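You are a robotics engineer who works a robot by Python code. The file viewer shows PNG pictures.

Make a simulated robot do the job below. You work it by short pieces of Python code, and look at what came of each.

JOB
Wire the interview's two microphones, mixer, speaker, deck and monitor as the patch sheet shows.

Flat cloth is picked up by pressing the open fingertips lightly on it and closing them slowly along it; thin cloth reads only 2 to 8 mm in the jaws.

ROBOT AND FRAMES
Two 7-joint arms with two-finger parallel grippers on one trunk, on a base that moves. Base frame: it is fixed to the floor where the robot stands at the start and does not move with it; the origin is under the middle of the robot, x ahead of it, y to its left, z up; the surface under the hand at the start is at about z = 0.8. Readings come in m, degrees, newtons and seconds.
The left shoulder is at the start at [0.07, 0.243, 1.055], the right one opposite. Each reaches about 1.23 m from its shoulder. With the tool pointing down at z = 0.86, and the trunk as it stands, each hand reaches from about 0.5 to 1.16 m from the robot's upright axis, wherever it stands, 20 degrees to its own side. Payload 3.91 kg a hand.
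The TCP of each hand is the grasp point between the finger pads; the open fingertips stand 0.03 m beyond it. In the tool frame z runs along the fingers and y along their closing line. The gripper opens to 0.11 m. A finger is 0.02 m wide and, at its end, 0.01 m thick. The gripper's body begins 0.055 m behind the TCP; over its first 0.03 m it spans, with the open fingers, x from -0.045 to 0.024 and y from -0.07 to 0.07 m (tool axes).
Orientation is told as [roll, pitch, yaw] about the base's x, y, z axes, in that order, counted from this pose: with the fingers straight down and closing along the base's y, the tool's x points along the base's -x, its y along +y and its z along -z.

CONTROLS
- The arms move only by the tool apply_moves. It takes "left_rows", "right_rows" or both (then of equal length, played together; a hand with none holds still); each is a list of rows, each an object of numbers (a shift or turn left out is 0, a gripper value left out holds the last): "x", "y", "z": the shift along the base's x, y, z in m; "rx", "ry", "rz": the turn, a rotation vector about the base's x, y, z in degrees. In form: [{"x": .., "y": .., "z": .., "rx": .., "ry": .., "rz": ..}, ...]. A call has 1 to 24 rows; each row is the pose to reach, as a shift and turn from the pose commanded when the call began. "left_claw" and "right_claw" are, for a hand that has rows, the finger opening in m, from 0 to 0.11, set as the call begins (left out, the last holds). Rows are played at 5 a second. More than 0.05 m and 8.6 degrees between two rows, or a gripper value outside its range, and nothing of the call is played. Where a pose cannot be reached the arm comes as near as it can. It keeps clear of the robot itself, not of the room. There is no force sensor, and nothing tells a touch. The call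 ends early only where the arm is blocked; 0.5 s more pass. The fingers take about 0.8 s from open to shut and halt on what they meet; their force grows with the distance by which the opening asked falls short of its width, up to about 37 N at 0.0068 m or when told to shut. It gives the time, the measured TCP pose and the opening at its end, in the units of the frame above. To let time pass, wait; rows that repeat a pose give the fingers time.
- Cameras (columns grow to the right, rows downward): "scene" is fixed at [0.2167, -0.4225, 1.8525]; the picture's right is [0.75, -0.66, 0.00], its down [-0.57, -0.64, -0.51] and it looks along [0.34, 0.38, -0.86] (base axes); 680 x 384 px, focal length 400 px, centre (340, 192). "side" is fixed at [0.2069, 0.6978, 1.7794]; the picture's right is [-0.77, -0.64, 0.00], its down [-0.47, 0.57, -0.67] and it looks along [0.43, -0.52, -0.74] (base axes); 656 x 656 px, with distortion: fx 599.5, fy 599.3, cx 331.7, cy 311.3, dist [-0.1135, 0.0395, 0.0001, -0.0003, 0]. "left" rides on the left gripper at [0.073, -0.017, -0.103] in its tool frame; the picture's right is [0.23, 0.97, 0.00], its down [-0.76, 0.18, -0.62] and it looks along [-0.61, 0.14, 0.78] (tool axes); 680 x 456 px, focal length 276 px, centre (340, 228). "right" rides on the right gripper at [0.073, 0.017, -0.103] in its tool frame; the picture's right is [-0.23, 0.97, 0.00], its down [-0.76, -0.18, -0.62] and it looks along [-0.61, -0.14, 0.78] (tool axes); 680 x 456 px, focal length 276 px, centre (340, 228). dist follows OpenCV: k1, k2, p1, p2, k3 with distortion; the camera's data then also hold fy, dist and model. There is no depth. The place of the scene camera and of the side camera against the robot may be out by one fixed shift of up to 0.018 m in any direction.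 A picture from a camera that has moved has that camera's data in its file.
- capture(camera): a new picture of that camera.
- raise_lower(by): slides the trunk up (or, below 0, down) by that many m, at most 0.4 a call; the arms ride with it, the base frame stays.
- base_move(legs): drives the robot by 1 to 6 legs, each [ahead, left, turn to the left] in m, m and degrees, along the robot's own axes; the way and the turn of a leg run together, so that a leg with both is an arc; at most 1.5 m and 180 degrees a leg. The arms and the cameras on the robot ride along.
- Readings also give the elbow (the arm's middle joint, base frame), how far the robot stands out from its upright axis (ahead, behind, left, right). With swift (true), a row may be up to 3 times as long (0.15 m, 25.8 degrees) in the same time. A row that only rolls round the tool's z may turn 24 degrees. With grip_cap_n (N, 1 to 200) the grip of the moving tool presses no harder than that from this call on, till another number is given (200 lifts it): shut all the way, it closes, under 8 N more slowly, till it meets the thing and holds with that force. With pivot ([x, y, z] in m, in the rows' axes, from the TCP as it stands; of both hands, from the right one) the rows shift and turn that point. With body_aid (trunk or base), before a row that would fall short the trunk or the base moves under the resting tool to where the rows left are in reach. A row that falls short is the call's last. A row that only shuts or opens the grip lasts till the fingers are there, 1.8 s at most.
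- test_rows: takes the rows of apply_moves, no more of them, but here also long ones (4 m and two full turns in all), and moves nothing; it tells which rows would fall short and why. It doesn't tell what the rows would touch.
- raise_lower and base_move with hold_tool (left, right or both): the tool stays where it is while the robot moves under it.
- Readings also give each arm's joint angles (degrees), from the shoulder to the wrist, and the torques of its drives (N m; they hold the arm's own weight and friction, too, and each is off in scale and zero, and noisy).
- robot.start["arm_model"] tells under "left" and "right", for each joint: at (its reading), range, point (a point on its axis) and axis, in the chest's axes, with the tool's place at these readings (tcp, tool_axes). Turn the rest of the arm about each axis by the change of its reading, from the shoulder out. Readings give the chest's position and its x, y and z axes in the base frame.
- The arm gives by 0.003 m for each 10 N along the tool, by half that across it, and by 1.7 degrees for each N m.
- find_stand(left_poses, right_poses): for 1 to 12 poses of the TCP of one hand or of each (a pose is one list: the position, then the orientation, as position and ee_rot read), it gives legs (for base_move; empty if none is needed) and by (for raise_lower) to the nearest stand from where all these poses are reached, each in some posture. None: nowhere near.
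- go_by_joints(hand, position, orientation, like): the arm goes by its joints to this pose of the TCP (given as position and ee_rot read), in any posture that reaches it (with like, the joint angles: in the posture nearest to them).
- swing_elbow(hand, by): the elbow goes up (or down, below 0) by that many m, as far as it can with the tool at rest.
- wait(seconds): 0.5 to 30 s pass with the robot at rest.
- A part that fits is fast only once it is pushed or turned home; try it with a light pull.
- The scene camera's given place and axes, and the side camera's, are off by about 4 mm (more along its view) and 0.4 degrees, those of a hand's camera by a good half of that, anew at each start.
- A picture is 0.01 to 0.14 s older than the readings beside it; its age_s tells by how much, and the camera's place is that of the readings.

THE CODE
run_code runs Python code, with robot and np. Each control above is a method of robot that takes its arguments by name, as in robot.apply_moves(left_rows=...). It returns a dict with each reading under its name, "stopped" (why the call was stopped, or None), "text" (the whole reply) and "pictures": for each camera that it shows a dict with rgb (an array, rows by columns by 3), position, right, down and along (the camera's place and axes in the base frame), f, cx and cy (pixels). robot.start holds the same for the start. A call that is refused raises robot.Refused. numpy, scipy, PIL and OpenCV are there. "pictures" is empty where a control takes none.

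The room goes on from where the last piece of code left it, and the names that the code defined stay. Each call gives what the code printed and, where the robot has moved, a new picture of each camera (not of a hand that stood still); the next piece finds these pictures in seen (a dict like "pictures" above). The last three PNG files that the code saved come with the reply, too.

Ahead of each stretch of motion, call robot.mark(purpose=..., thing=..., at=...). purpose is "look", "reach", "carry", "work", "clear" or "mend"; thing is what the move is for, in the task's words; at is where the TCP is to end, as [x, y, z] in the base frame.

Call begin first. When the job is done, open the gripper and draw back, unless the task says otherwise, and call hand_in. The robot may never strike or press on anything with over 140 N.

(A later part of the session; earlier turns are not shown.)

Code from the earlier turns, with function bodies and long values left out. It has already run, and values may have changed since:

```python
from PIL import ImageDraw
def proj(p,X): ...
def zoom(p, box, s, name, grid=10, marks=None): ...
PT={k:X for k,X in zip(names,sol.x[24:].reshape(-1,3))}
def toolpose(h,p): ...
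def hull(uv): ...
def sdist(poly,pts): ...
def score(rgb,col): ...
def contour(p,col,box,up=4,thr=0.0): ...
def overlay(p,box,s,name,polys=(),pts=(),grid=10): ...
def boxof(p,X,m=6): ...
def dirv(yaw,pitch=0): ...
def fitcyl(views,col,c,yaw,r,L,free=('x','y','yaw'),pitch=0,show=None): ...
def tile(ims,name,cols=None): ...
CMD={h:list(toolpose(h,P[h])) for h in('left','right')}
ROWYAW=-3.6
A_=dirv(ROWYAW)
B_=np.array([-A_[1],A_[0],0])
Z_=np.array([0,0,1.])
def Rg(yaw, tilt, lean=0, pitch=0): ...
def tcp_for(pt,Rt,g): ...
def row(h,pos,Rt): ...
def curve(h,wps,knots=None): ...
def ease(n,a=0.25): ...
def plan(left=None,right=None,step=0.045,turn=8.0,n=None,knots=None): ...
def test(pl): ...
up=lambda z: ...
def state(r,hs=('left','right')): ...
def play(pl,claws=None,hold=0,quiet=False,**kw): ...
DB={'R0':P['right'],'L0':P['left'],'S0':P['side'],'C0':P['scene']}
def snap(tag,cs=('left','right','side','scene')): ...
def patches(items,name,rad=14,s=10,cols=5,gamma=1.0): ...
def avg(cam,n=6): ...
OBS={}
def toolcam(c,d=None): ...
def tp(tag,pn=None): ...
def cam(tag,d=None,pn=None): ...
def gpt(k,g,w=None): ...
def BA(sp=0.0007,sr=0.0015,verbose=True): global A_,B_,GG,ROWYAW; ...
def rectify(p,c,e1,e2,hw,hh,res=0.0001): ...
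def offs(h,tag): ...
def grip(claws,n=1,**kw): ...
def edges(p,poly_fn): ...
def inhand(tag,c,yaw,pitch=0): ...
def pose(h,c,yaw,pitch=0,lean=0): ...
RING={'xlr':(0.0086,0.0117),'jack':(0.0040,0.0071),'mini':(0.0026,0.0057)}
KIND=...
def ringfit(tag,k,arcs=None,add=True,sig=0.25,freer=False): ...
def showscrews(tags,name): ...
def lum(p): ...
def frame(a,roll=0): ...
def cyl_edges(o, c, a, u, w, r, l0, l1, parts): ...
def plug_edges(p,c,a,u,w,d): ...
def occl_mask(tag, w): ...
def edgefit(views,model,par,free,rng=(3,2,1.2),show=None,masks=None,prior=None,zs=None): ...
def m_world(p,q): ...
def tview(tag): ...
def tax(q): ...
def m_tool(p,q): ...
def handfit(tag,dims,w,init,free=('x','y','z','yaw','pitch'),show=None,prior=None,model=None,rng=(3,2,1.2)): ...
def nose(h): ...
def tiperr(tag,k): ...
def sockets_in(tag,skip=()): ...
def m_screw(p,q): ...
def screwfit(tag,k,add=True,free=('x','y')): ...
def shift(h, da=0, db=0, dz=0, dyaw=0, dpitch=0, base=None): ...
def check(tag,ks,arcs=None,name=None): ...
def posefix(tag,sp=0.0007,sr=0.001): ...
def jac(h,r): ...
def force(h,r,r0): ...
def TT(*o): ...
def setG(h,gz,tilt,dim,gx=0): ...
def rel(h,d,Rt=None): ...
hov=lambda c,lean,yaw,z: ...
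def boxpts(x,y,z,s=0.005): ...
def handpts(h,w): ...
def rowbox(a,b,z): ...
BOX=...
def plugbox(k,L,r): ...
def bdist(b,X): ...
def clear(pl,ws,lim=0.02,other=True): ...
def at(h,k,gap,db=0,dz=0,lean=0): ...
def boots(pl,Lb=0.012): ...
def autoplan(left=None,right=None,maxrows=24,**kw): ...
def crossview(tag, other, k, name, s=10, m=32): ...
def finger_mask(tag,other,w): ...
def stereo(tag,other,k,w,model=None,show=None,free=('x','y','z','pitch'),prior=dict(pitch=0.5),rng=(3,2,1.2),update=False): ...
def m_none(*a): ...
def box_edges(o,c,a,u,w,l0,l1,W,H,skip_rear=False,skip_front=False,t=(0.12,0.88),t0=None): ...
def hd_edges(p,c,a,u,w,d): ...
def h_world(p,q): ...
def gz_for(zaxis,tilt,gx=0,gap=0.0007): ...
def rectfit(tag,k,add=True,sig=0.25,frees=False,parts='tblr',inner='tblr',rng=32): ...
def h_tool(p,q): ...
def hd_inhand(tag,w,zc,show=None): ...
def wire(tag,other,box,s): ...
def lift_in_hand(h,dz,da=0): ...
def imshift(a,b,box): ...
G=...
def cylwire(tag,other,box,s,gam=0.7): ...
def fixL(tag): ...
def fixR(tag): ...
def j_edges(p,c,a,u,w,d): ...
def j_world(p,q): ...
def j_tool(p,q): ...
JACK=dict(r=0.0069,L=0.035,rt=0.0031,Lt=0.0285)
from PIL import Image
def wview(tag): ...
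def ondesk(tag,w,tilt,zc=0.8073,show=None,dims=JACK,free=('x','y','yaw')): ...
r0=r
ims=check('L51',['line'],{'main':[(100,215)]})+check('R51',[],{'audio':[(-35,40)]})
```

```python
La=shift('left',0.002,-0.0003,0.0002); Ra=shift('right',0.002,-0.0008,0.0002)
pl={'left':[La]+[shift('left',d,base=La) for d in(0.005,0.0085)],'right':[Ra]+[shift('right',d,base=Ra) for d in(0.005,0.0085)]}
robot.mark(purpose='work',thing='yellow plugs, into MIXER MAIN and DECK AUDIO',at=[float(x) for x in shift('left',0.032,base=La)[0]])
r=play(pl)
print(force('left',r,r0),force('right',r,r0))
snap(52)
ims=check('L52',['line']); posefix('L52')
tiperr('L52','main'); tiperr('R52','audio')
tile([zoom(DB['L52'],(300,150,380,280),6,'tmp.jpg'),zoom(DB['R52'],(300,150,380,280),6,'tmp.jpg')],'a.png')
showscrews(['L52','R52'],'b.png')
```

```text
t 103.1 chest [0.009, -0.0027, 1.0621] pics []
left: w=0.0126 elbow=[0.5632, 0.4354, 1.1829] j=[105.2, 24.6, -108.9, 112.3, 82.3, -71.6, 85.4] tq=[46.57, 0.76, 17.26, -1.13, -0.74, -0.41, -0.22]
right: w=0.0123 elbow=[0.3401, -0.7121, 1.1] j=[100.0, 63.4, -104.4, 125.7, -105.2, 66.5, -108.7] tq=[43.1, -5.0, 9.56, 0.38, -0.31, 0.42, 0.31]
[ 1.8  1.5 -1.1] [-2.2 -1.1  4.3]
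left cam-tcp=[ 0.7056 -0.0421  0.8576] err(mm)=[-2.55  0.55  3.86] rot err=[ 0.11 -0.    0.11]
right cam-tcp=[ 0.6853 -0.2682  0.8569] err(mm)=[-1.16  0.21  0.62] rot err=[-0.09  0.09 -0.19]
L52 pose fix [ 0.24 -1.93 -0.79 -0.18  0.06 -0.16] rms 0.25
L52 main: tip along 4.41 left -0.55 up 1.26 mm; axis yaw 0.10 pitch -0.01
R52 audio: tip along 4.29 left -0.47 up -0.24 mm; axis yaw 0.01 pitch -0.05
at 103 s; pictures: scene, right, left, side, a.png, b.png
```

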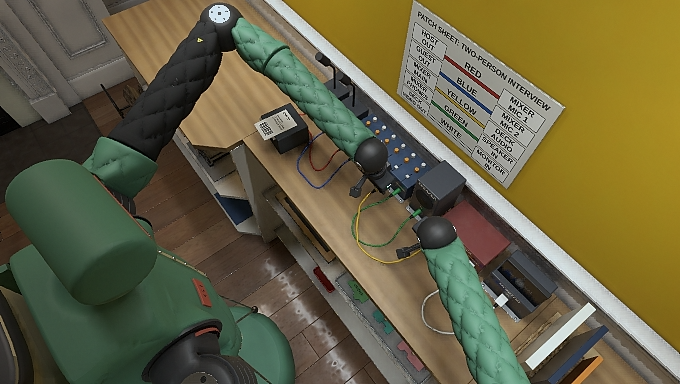

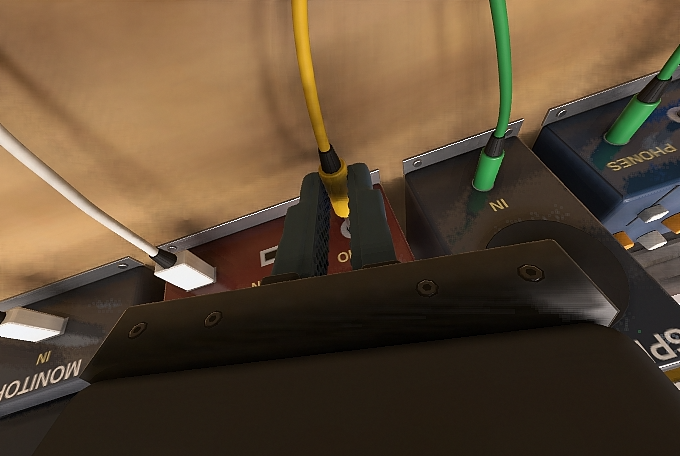

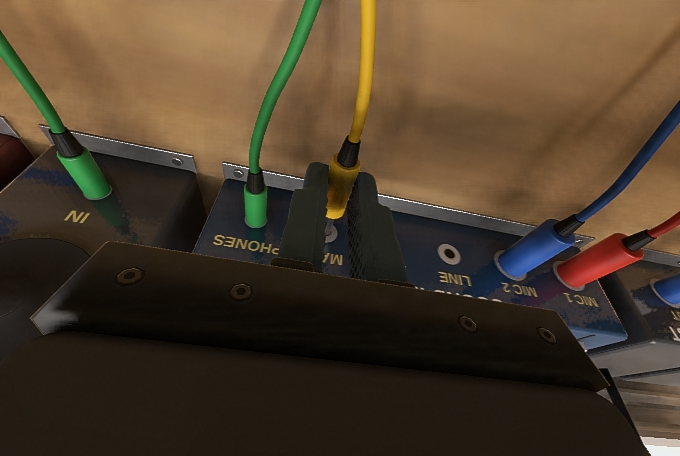

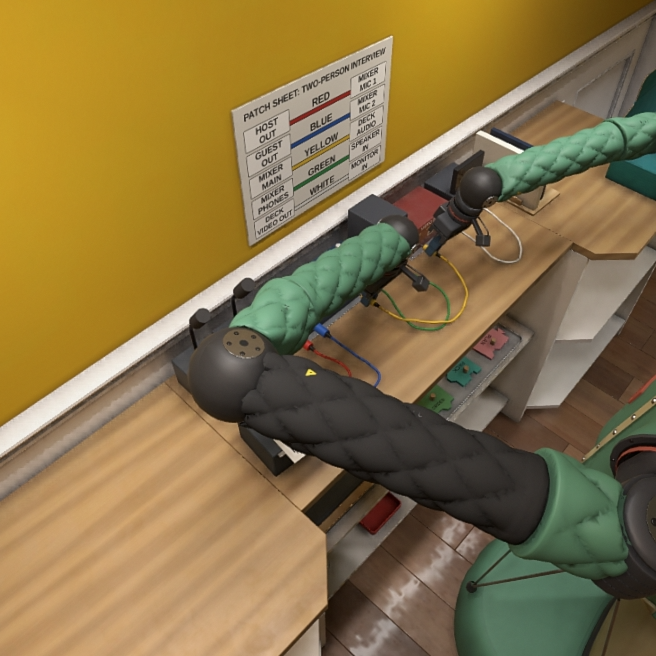

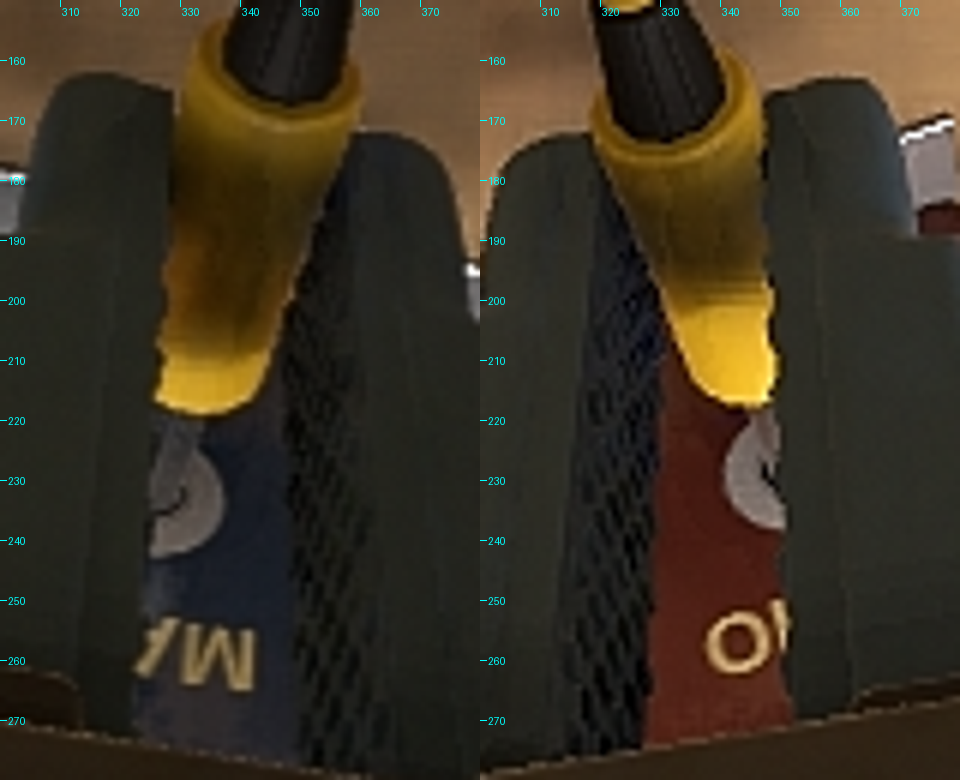

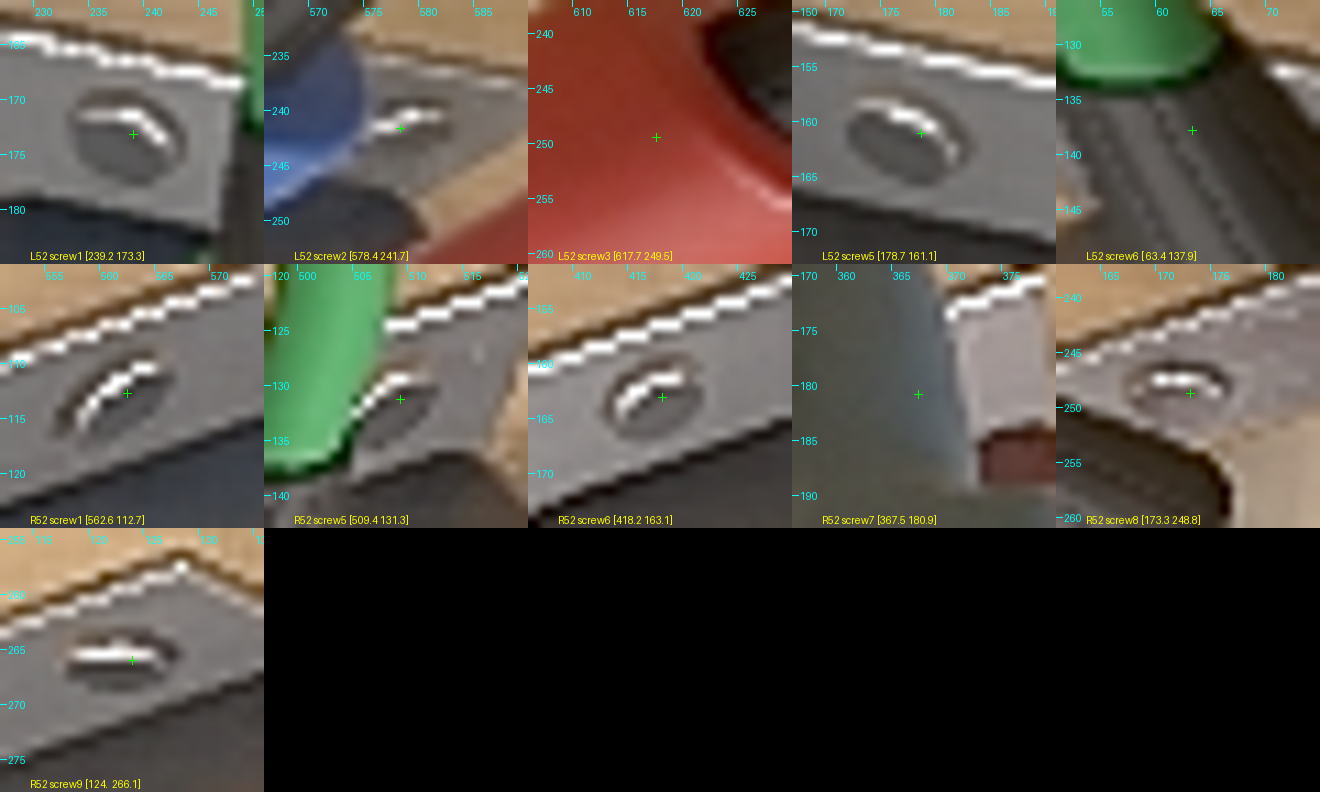

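```python
ds=(0.016,0.024,0.031,0.035,0.0385)
pl={'left':[shift('left',d,base=La) for d in ds],'right':[shift('right',d,0.0002,base=Ra) for d in ds]}
r=play(pl)
print(force('left',r,r0),force('right',r,r0))
snap(53)
ims=check('L53',['line']); posefix('L53')
tiperr('L53','main'); tiperr('R53','audio')
tile([zoom(DB['L53'],(300,150,380,280),6,'tmp.jpg'),zoom(DB['R53'],(300,150,380,280),6,'tmp.jpg')],'a.png')
showscrews(['L53','R53'],'b.png')
```

```text
t 104.3 chest [0.0061, -0.0014, 1.0602] pics []
left: w=0.0126 elbow=[0.5675, 0.4311, 1.1758] j=[104.2, 24.0, -108.3, 108.6, 83.5, -71.8, 82.0] tq=[52.84, 1.87, 19.38, -12.28, -4.52, 0.76, -0.47]
right: w=0.0123 elbow=[0.3531, -0.7012, 1.1003] j=[99.4, 61.8, -103.8, 121.9, -103.4, 66.2, -111.2] tq=[48.5, -5.5, 13.02, -8.97, -3.14, -0.84, 0.08]
[21.6 -1.8  0.7] [14.8 -1.2  5.5]
left cam-tcp=[ 0.7284 -0.0461  0.8572] err(mm)=[-9.75 -1.5   3.47] rot err=[ 0.27  0.71 -0.12]
right cam-tcp=[ 0.7092 -0.269   0.8574] err(mm)=[-7.28  1.11  1.09] rot err=[-0.09  0.78 -0.04]
L53 pose fix [ 0.09  0.29  0.38  0.08 -0.03  0.  ] rms 0.08
L53 main: tip along 26.77 left -0.99 up 1.41 mm; axis yaw -0.12 pitch -0.72
R53 audio: tip along 27.81 left 0.36 up -0.46 mm; axis yaw 0.16 pitch -0.74
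at 104 s; pictures: scene, right, left, side, a.png, b.png
```

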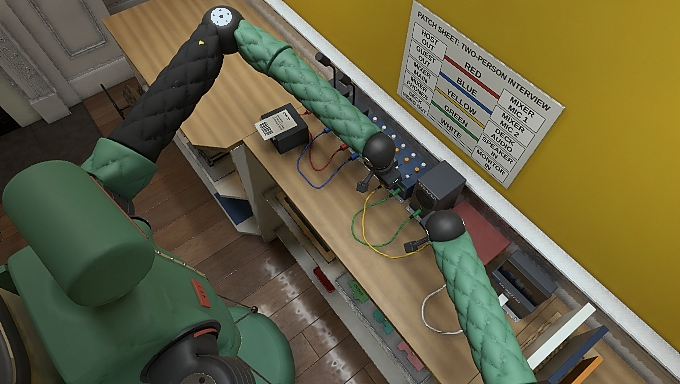

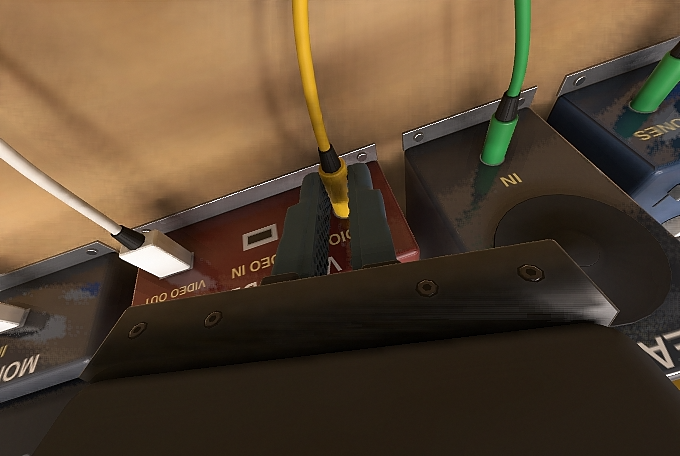

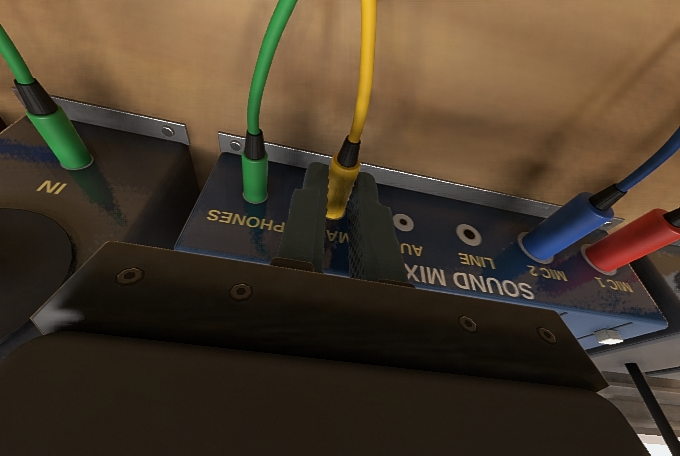

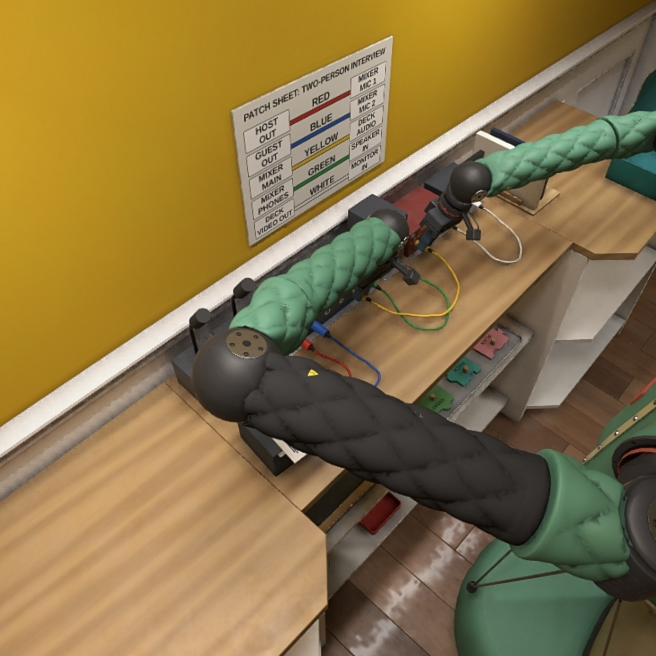

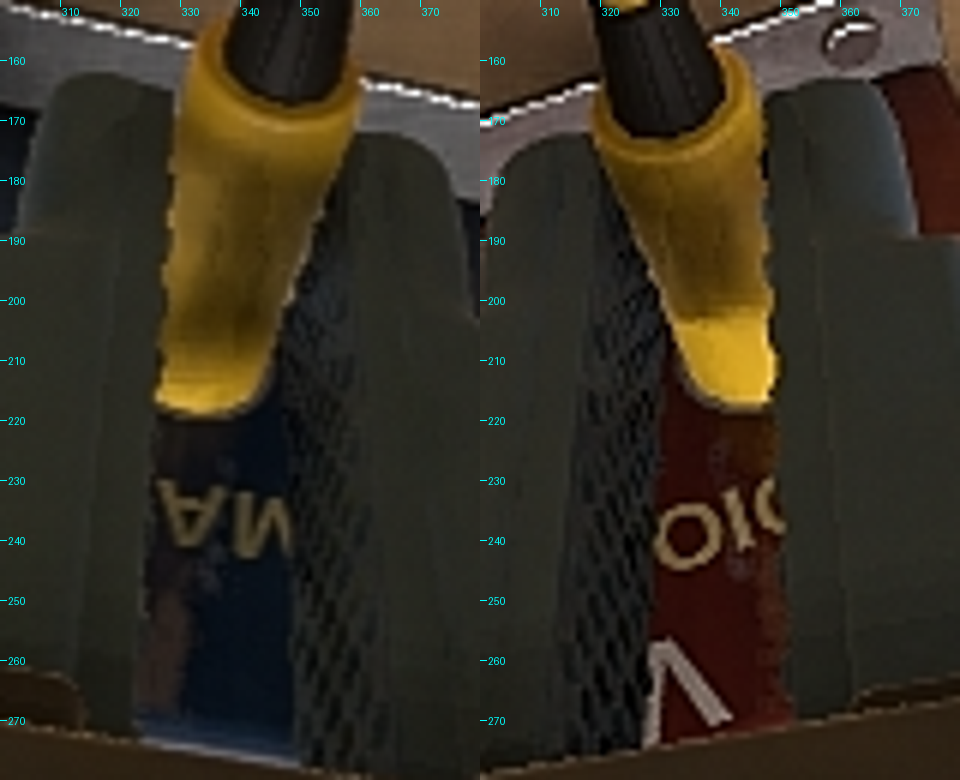

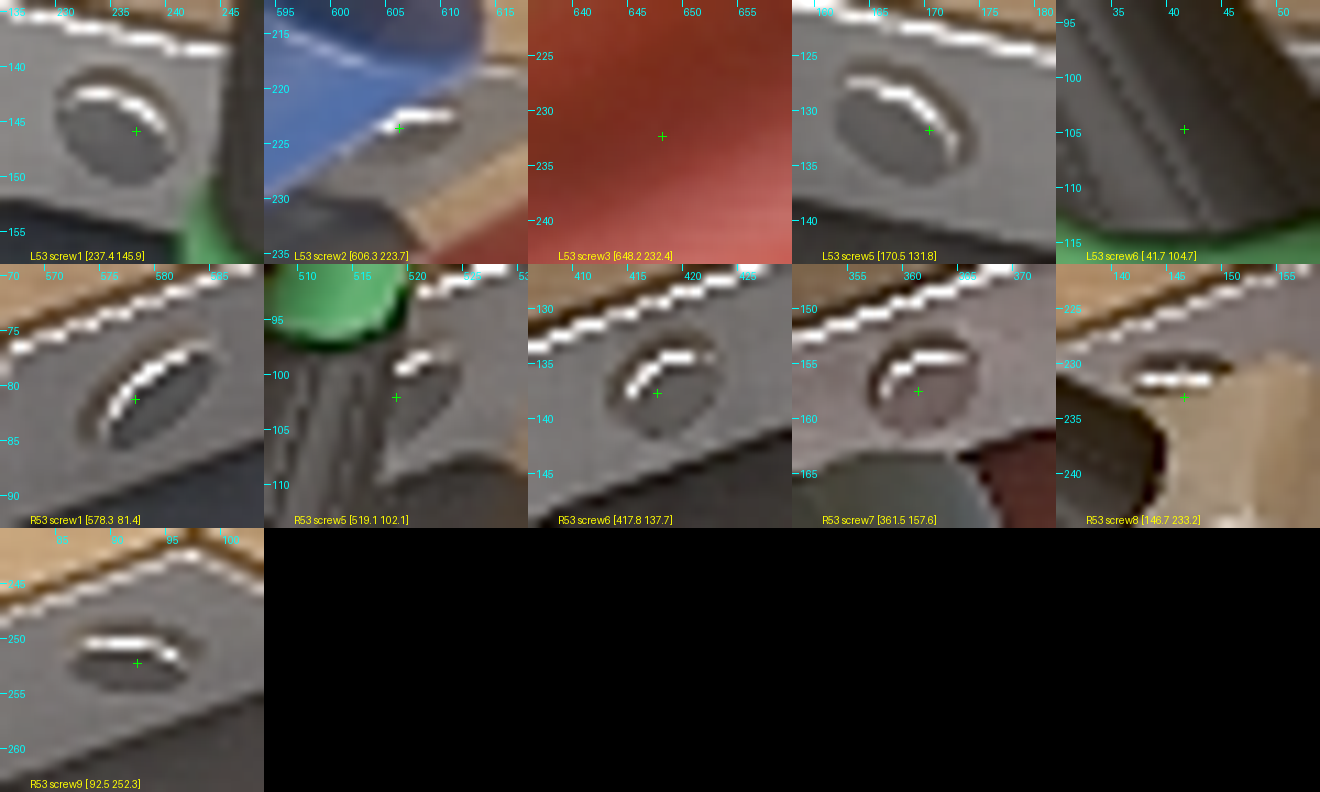

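```python
for t,k,u,v in [('L53','screw1',235.6,145.6),('L53','screw5',168.3,131.4),('R53','screw1',579.3,81.0),('R53','screw6',418.2,136.8),('R53','screw7',361.9,156.8),('R53','screw9',92.0,252.0)]:
    OBS[(t,k)]=(u,v,0.4)
check('L53',['aux'])
posefix('L53'); posefix('R53'); tiperr('L53','main'); tiperr('R53','audio')
ims=[]
for tag,k in(('L53','main'),('R53','audio')):
    p=cam(tag); th=np.radians(np.arange(0,360,6)); ring=lambda r,d: np.array([PT[k]-A_*d+r*(B_*np.cos(t)+Z_*np.sin(t)) for t in th])
    b=(318,200,358,230); im=Image.fromarray(np.clip((DB[tag]['rgb']/255.)**0.6*255,0,255).astype(np.uint8)).crop(b).resize((40*18,30*18),Image.BICUBIC); d=ImageDraw.Draw(im)
    for r_,dd,c in((RING[KIND[k]][1],0,(0,255,0)),(0.0069,0,(255,0,255))):
        for uv in proj(p,ring(r_,dd)): x=(uv-b[:2])*18; d.ellipse([x[0]-1.5,x[1]-1.5,x[0]+1.5,x[1]+1.5],fill=c)
    ims.append(im)
tile(ims,'a.png'); print(RING,KIND)
```

```text
L53 pose fix [ 0.81  0.9  -0.29  0.45 -0.01 -0.29] rms 0.29
R53 pose fix [ 0.46 -0.29 -0.09 -0.13 -0.04  0.32] rms 0.48
L53 main: tip along 27.45 left -0.35 up 0.74 mm; axis yaw -0.13 pitch -0.72
R53 audio: tip along 28.28 left 0.11 up -0.55 mm; axis yaw 0.17 pitch -0.74
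{'xlr': (0.0082, 0.0122), 'jack': (0.00385, 0.0081), 'mini': (0.0023, 0.0066)} {'host': 'xlr', 'guest': 'xlr', 'mic1': 'xlr', 'mic2': 'xlr', 'line': 'jack', 'main': 'jack', 'audio': 'jack', 'aux': 'mini', 'phones': 'mini', 'speaker': 'mini', 'vin': 'hdmi', 'vout': 'hdmi', 'monitor': 'hdmi'}
at 104 s; pictures: a.png
```

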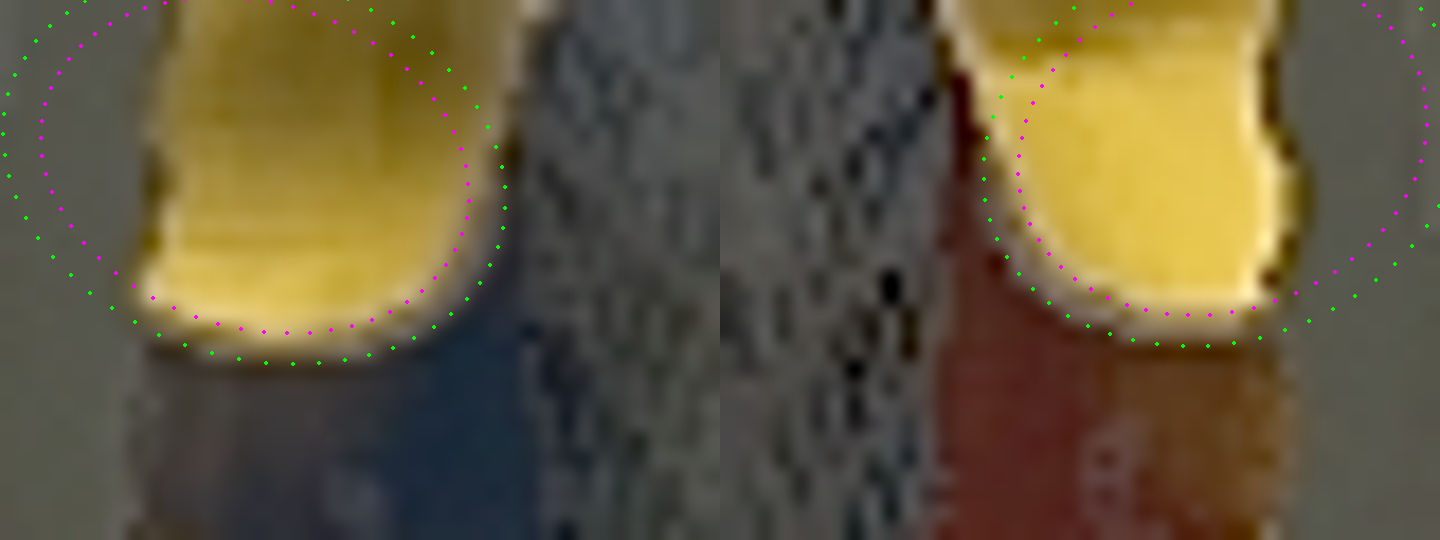

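```python
rp=r
pl={'left':[shift('left',-0.006),shift('left',-0.0102)],'right':[shift('right',-0.006),shift('right',-0.0095)]}
robot.mark(purpose='work',thing='yellow plugs, light pull to check',at=[float(x) for x in pl['left'][-1][0]])
r=play(pl)
print(force('left',r,r0),force('right',r,r0))
snap(54)
check('L54',['line','aux']); posefix('L54')
tiperr('L54','main'); tiperr('R54','audio')
ims=[]
for tag in('L53','L54','R53','R54'):
    b=(318,200,358,250); ims.append(Image.fromarray(np.clip((DB[tag]['rgb']/255.)**0.6*255,0,255).astype(np.uint8)).crop(b).resize((40*9,50*9),Image.BICUBIC))
tile(ims,'a.png')
```

```text
t 105.0 chest [0.0112, -0.0035, 1.0609] pics []
left: w=0.0126 elbow=[0.5672, 0.4356, 1.176] j=[104.4, 24.3, -108.3, 109.8, 82.1, -71.7, 83.4] tq=[45.82, -1.02, 16.21, 2.78, 0.74, -0.74, -0.34]
right: w=0.0123 elbow=[0.3525, -0.7042, 1.099] j=[99.3, 62.3, -103.6, 122.9, -104.6, 66.1, -110.4] tq=[40.7, -4.29, 8.81, 0.22, 1.07, 0.82, 0.32]
[-5.9  2.3 -0.6] [-6.6 -1.4  2.3]
left cam-tcp=[ 0.7283 -0.0454  0.8569] err(mm)=[ 0.35 -1.42  3.11] rot err=[ 0.01 -0.39  0.05]
right cam-tcp=[ 0.7093 -0.27    0.8569] err(mm)=[ 2.35 -0.54  0.57] rot err=[-0.04 -0.11 -0.04]
L54 pose fix [ 0.22  0.07 -0.44 -0.09  0.02 -0.09] rms 0.33
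L54 main: tip along 27.25 left -0.42 up 1.22 mm; axis yaw 0.04 pitch 0.39
R54 audio: tip along 28.42 left -0.61 up -0.10 mm; axis yaw 0.16 pitch 0.14
at 105 s; pictures: scene, side, a.png
```

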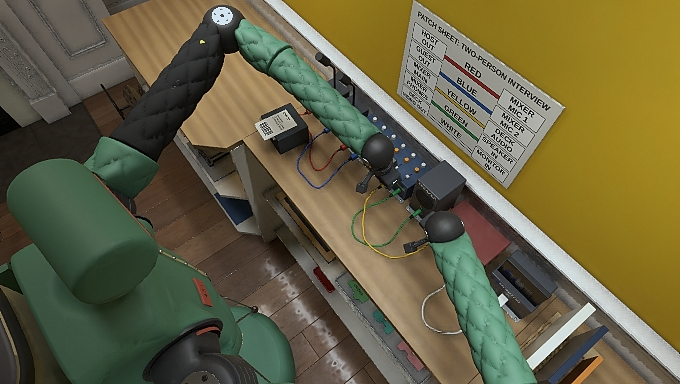

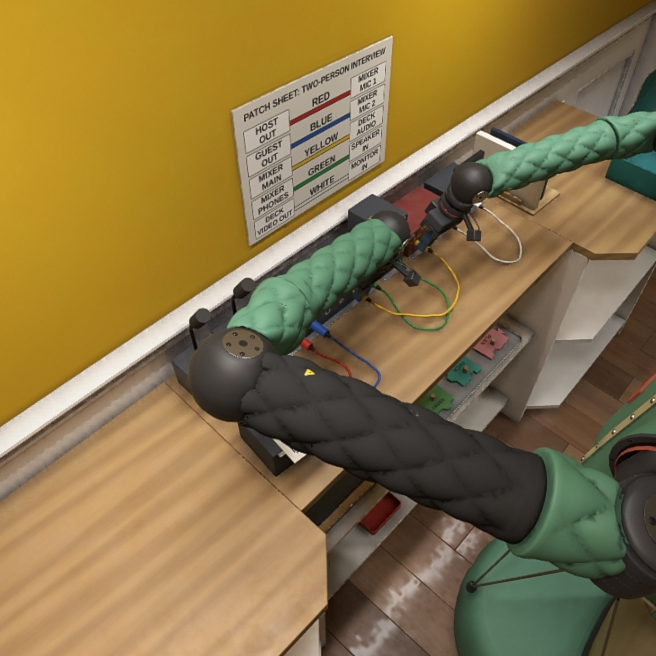

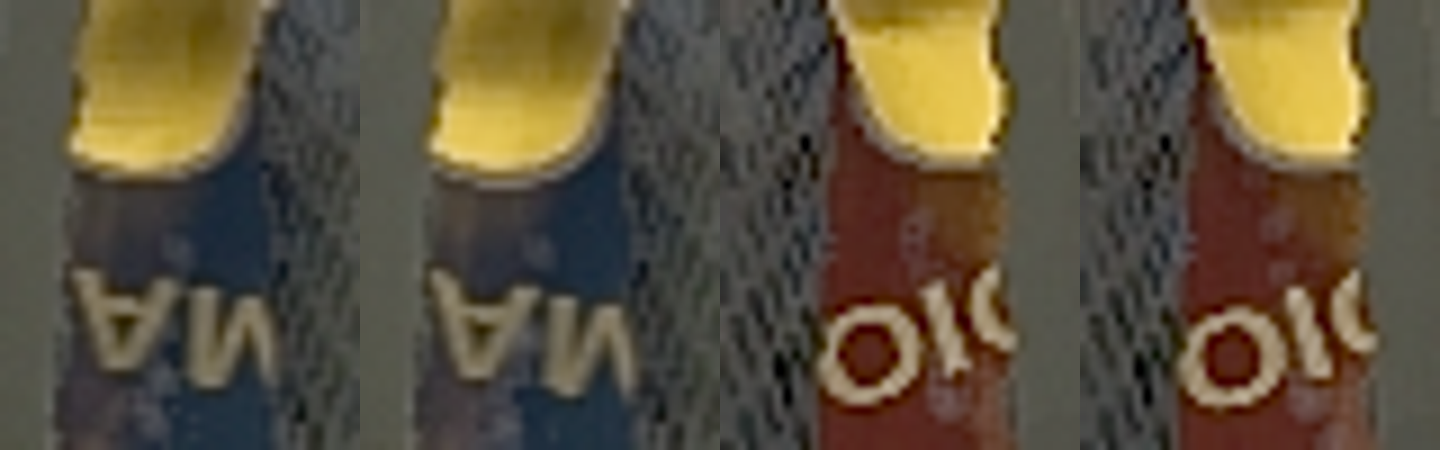

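```python
BOX['p_main']=plugbox('main',0.047,0.007); BOX['p_audio']=plugbox('audio',0.047,0.007)
a1=plan([rel('left',(-0.022,0.001,0.042))],[rel('right',(-0.022,-0.002,0.042))],step=0.03)
print(len(a1['left']),test(a1)); clear(a1,dict(left=0.03,right=0.03),lim=0.015)
sv={h:list(CMD[h]) for h in CMD}
for h in CMD: CMD[h]=list(a1[h][-1])
gl=(np.array([0.575,0.09,0.985]),Rg(ROWYAW,15,0,0)); gr=(np.array([0.56,-0.33,0.985]),Rg(ROWYAW,15,0,0))
a2=plan([gl],[gr],step=0.049)
clear(a2,dict(left=0.08,right=0.08),lim=0.03); print(len(a2['left']))
for h in CMD: CMD[h]=sv[h]
print(test({h:a1[h]+a2[h] for h in CMD}))
```

```text
2 every row is in reach
clearances mm (row): {'left finger p_main': (np.float64(10.1), 0), 'right finger p_audio': (np.float64(10.8), 0)}
clearances mm (row): {}
6
every row is in reach
at 105 s; pictures: scene, side
```

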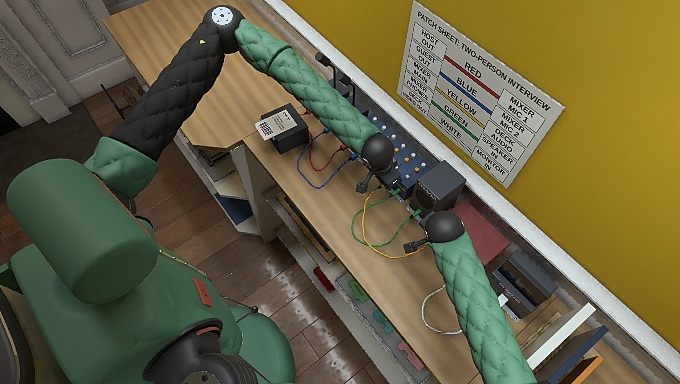

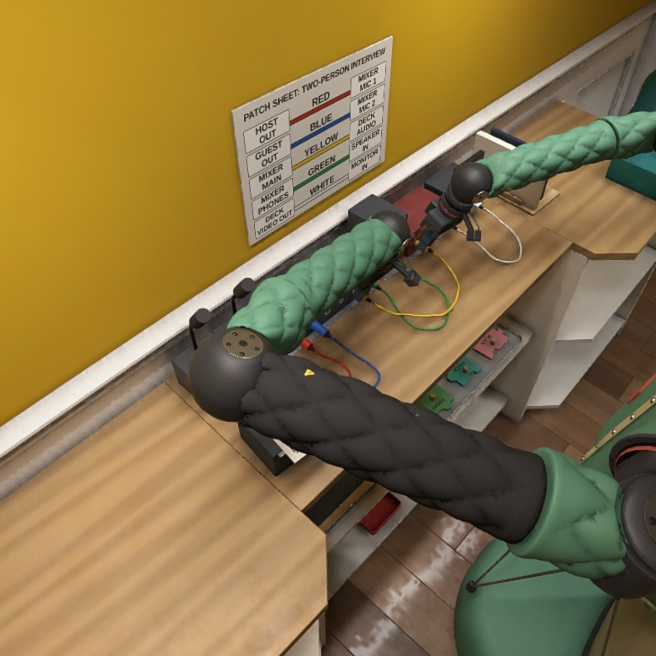

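```python
robot.mark(purpose='clear',thing='yellow cable, let go and draw back',at=[float(x) for x in gl[0]])
r=grip(dict(left=0.03,right=0.03),quiet=True)
print(r['left_opening'] if 'left_opening' in r else [k for k in r if 'left' in k])
state(r,['left','right'])
r=play(a1,quiet=True)
r=play(a2,dict(left=0.08,right=0.08))
snap(55)
Image.fromarray(np.clip((DB['L55']['rgb']/255.)**0.75*255,0,255).astype(np.uint8)).rotate(180).resize((1360,912),Image.LANCZOS).save('a.png')
Image.fromarray(np.clip((DB['R55']['rgb']/255.)**0.75*255,0,255).astype(np.uint8)).rotate(180).resize((1360,912),Image.LANCZOS).save('b.png')
```

```text
['left_position', 'left_ee_rot', 'left_gripper_width', 'left_joint angles', 'left_joint torques', 'left_elbow', "left joints allow a turn about the tool's z of", 'trunk travel left (down, up)']
left: w=0.0299 elbow=[0.5627, 0.4338, 1.1781] j=[104.8, 24.2, -109.0, 109.9, 82.7, -71.0, 83.4] tq=[50.82, 0.16, 19.48, -0.64, -0.36, -0.42, -0.44]
right: w=0.0303 elbow=[0.3477, -0.7074, 1.1002] j=[99.4, 62.4, -103.8, 123.2, -104.8, 65.9, -110.2] tq=[44.19, -4.24, 9.41, -0.97, -0.44, 0.29, 0.49]
t 109.0 chest [0.0069, -0.0024, 1.0583] pics []
left: w=0.0805 elbow=[0.4458, 0.5862, 1.2459] j=[117.2, 43.0, -103.8, 133.0, 92.8, -79.1, 85.1] tq=[36.73, -7.13, 16.91, -4.06, -0.54, -0.16, -0.35]
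right: w=0.0798 elbow=[0.2456, -0.7529, 1.1287] j=[113.1, 73.9, -99.0, 136.9, -90.1, 88.3, -113.6] tq=[30.95, -10.17, 8.7, -5.06, -0.49, 0.73, 0.47]
left cam-tcp=[0.573  0.0884 0.9871] err(mm)=[-1.96 -1.58  2.12] rot err=[ 0.12  0.24 -0.06]
right cam-tcp=[ 0.5587 -0.3305  0.9866] err(mm)=[-1.28 -0.54  1.64] rot err=[-0.13 -0.05 -0.1 ]
at 109 s; pictures: scene, right, left, side, a.png, b.png
```

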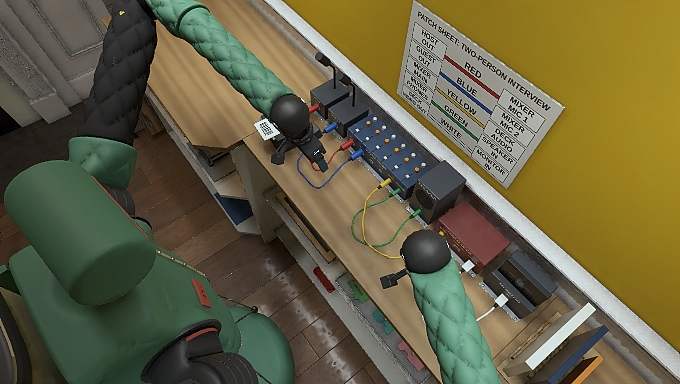

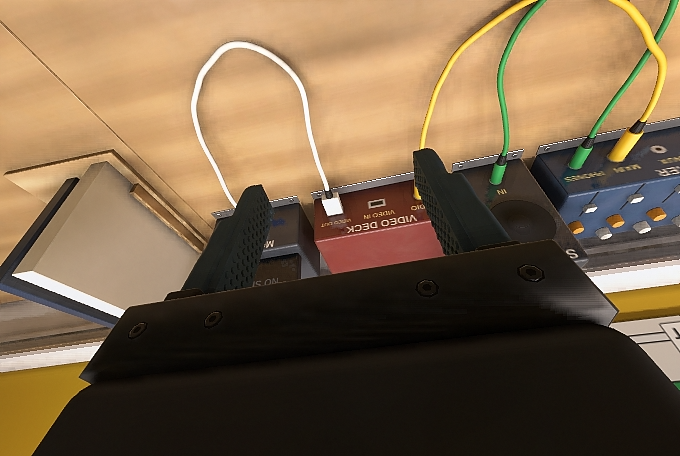

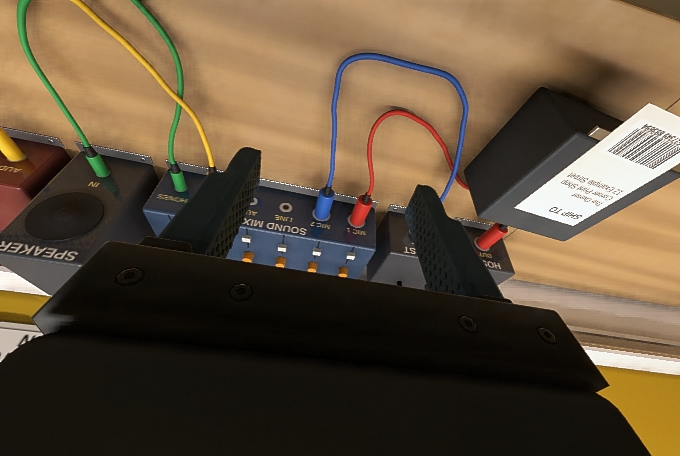

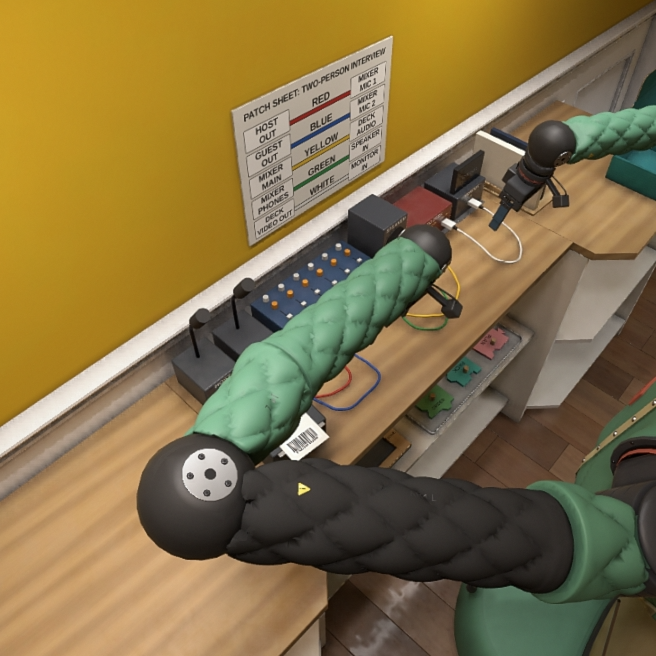

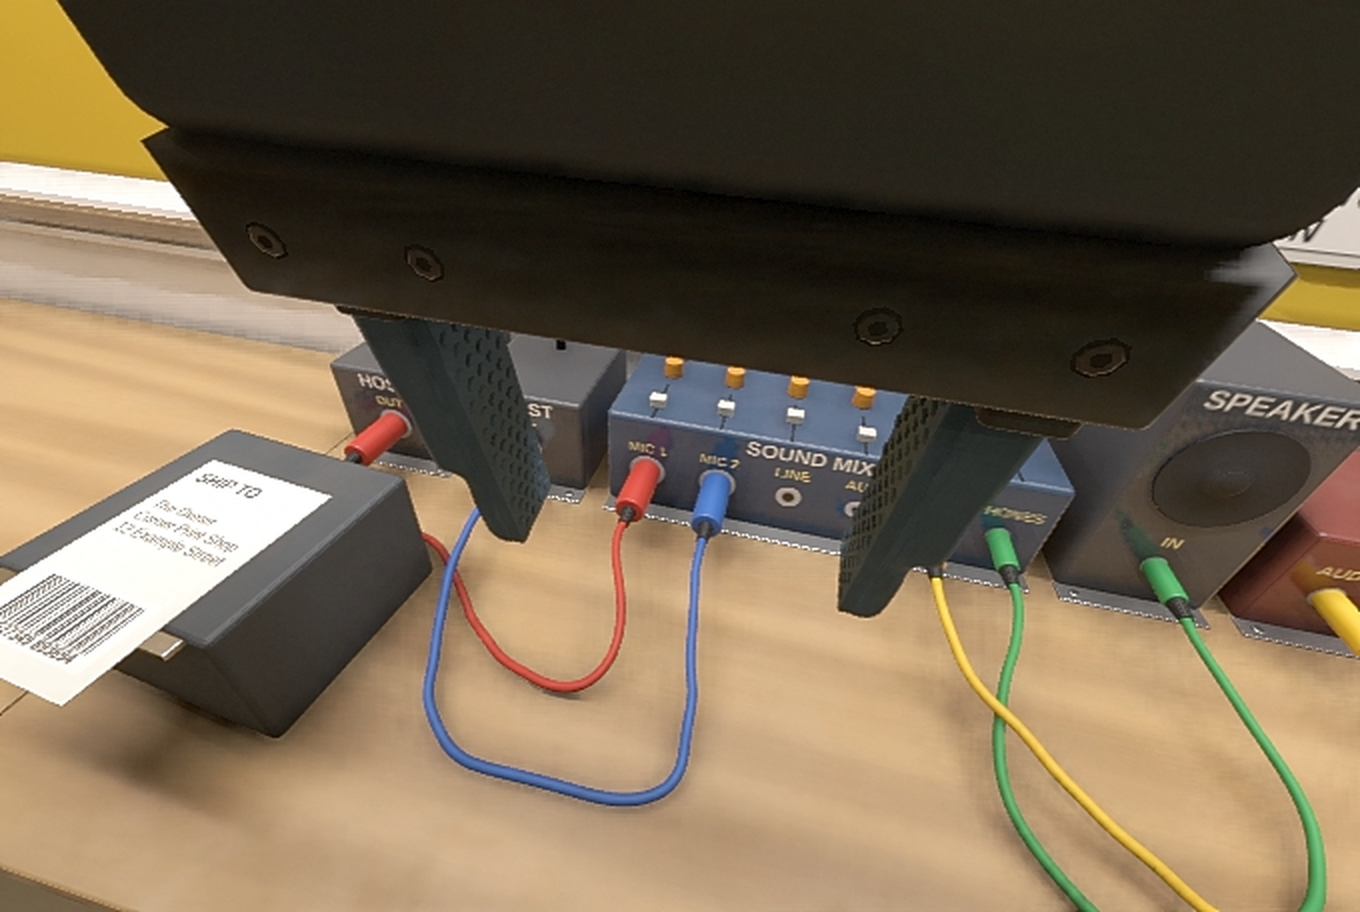

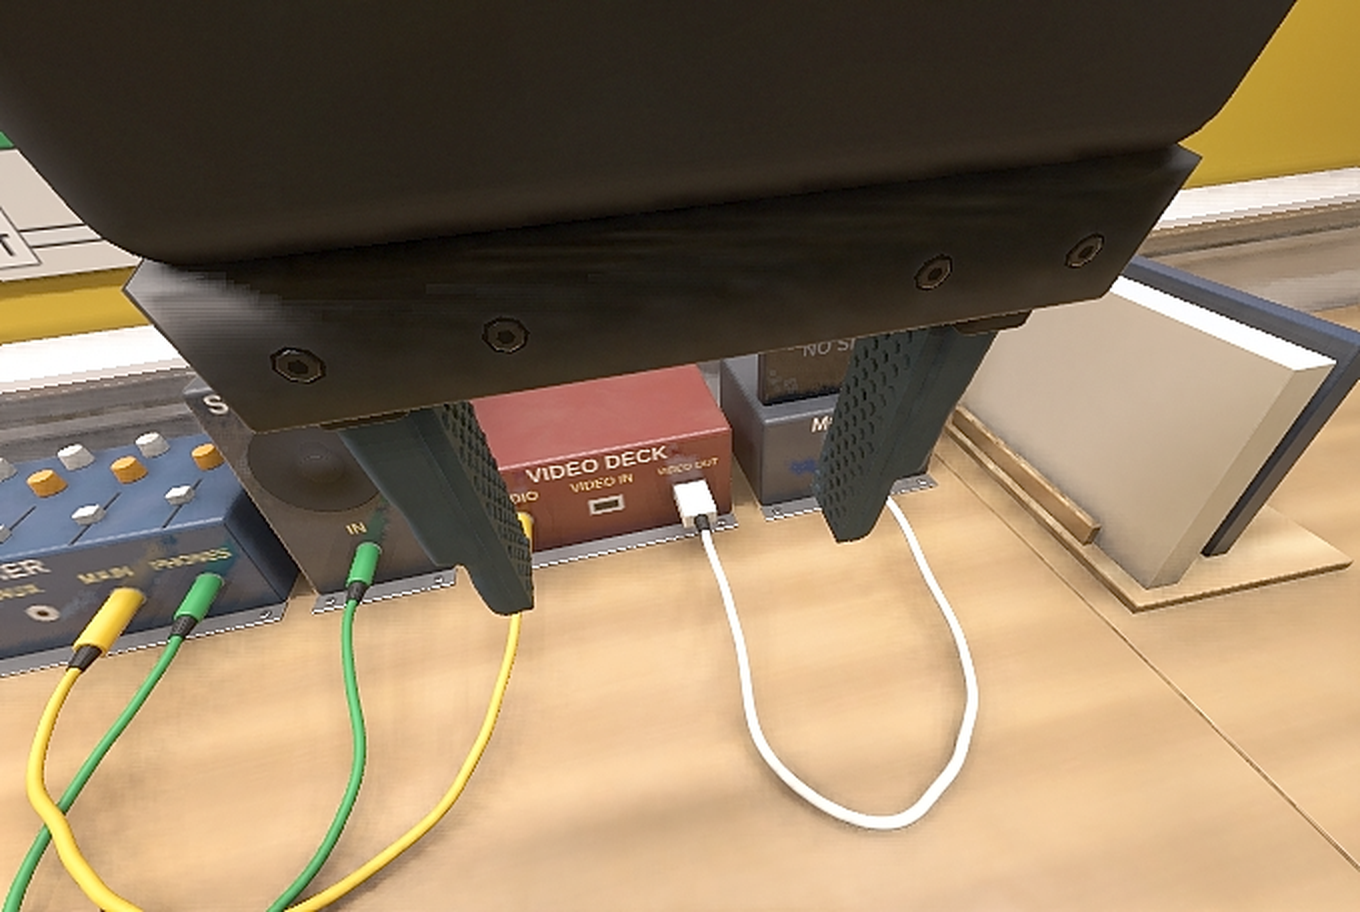

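```python
it=[('L55','host'),('C55','guest'),('L55','mic1'),('L55','mic2'),('R55','main'),('R55','phones'),('R55','speaker'),('L55','audio'),('R55','vout'),('S55','monitor')]
ims=[]
for tag,k in it:
    uv=proj(cam(tag),PT[k]-A_*0.012); rad=26 if tag[0] in 'LR' else 18
    b=(int(uv[0])-rad,int(uv[1])-rad,int(uv[0])+rad,int(uv[1])+rad)
    im=Image.fromarray(np.clip((DB[tag]['rgb']/255.)**0.7*255,0,255).astype(np.uint8)).crop(b).resize((280,280),Image.BICUBIC)
    if tag[0] in 'LR': im=im.rotate(180)
    ImageDraw.Draw(im).text((3,3),tag+' '+k,fill=(0,255,255)); ims.append(im)
tile(ims,'a.png',5)
c0=robot.start['pictures']['scene']['rgb']; c1=DB['C55']['rgb']
tile([Image.fromarray(x).crop((220,0,660,384)).resize((880,768),Image.LANCZOS) for x in(c0,c1)],'b.png')
s0=robot.start['pictures']['side']['rgb']; s1=DB['S55']['rgb']
tile([Image.fromarray(x).crop((160,20,600,480)).resize((880,920),Image.LANCZOS) for x in(s0,s1)],'c.png')
```

```text
at 109 s; pictures: a.png, b.png, c.png
```

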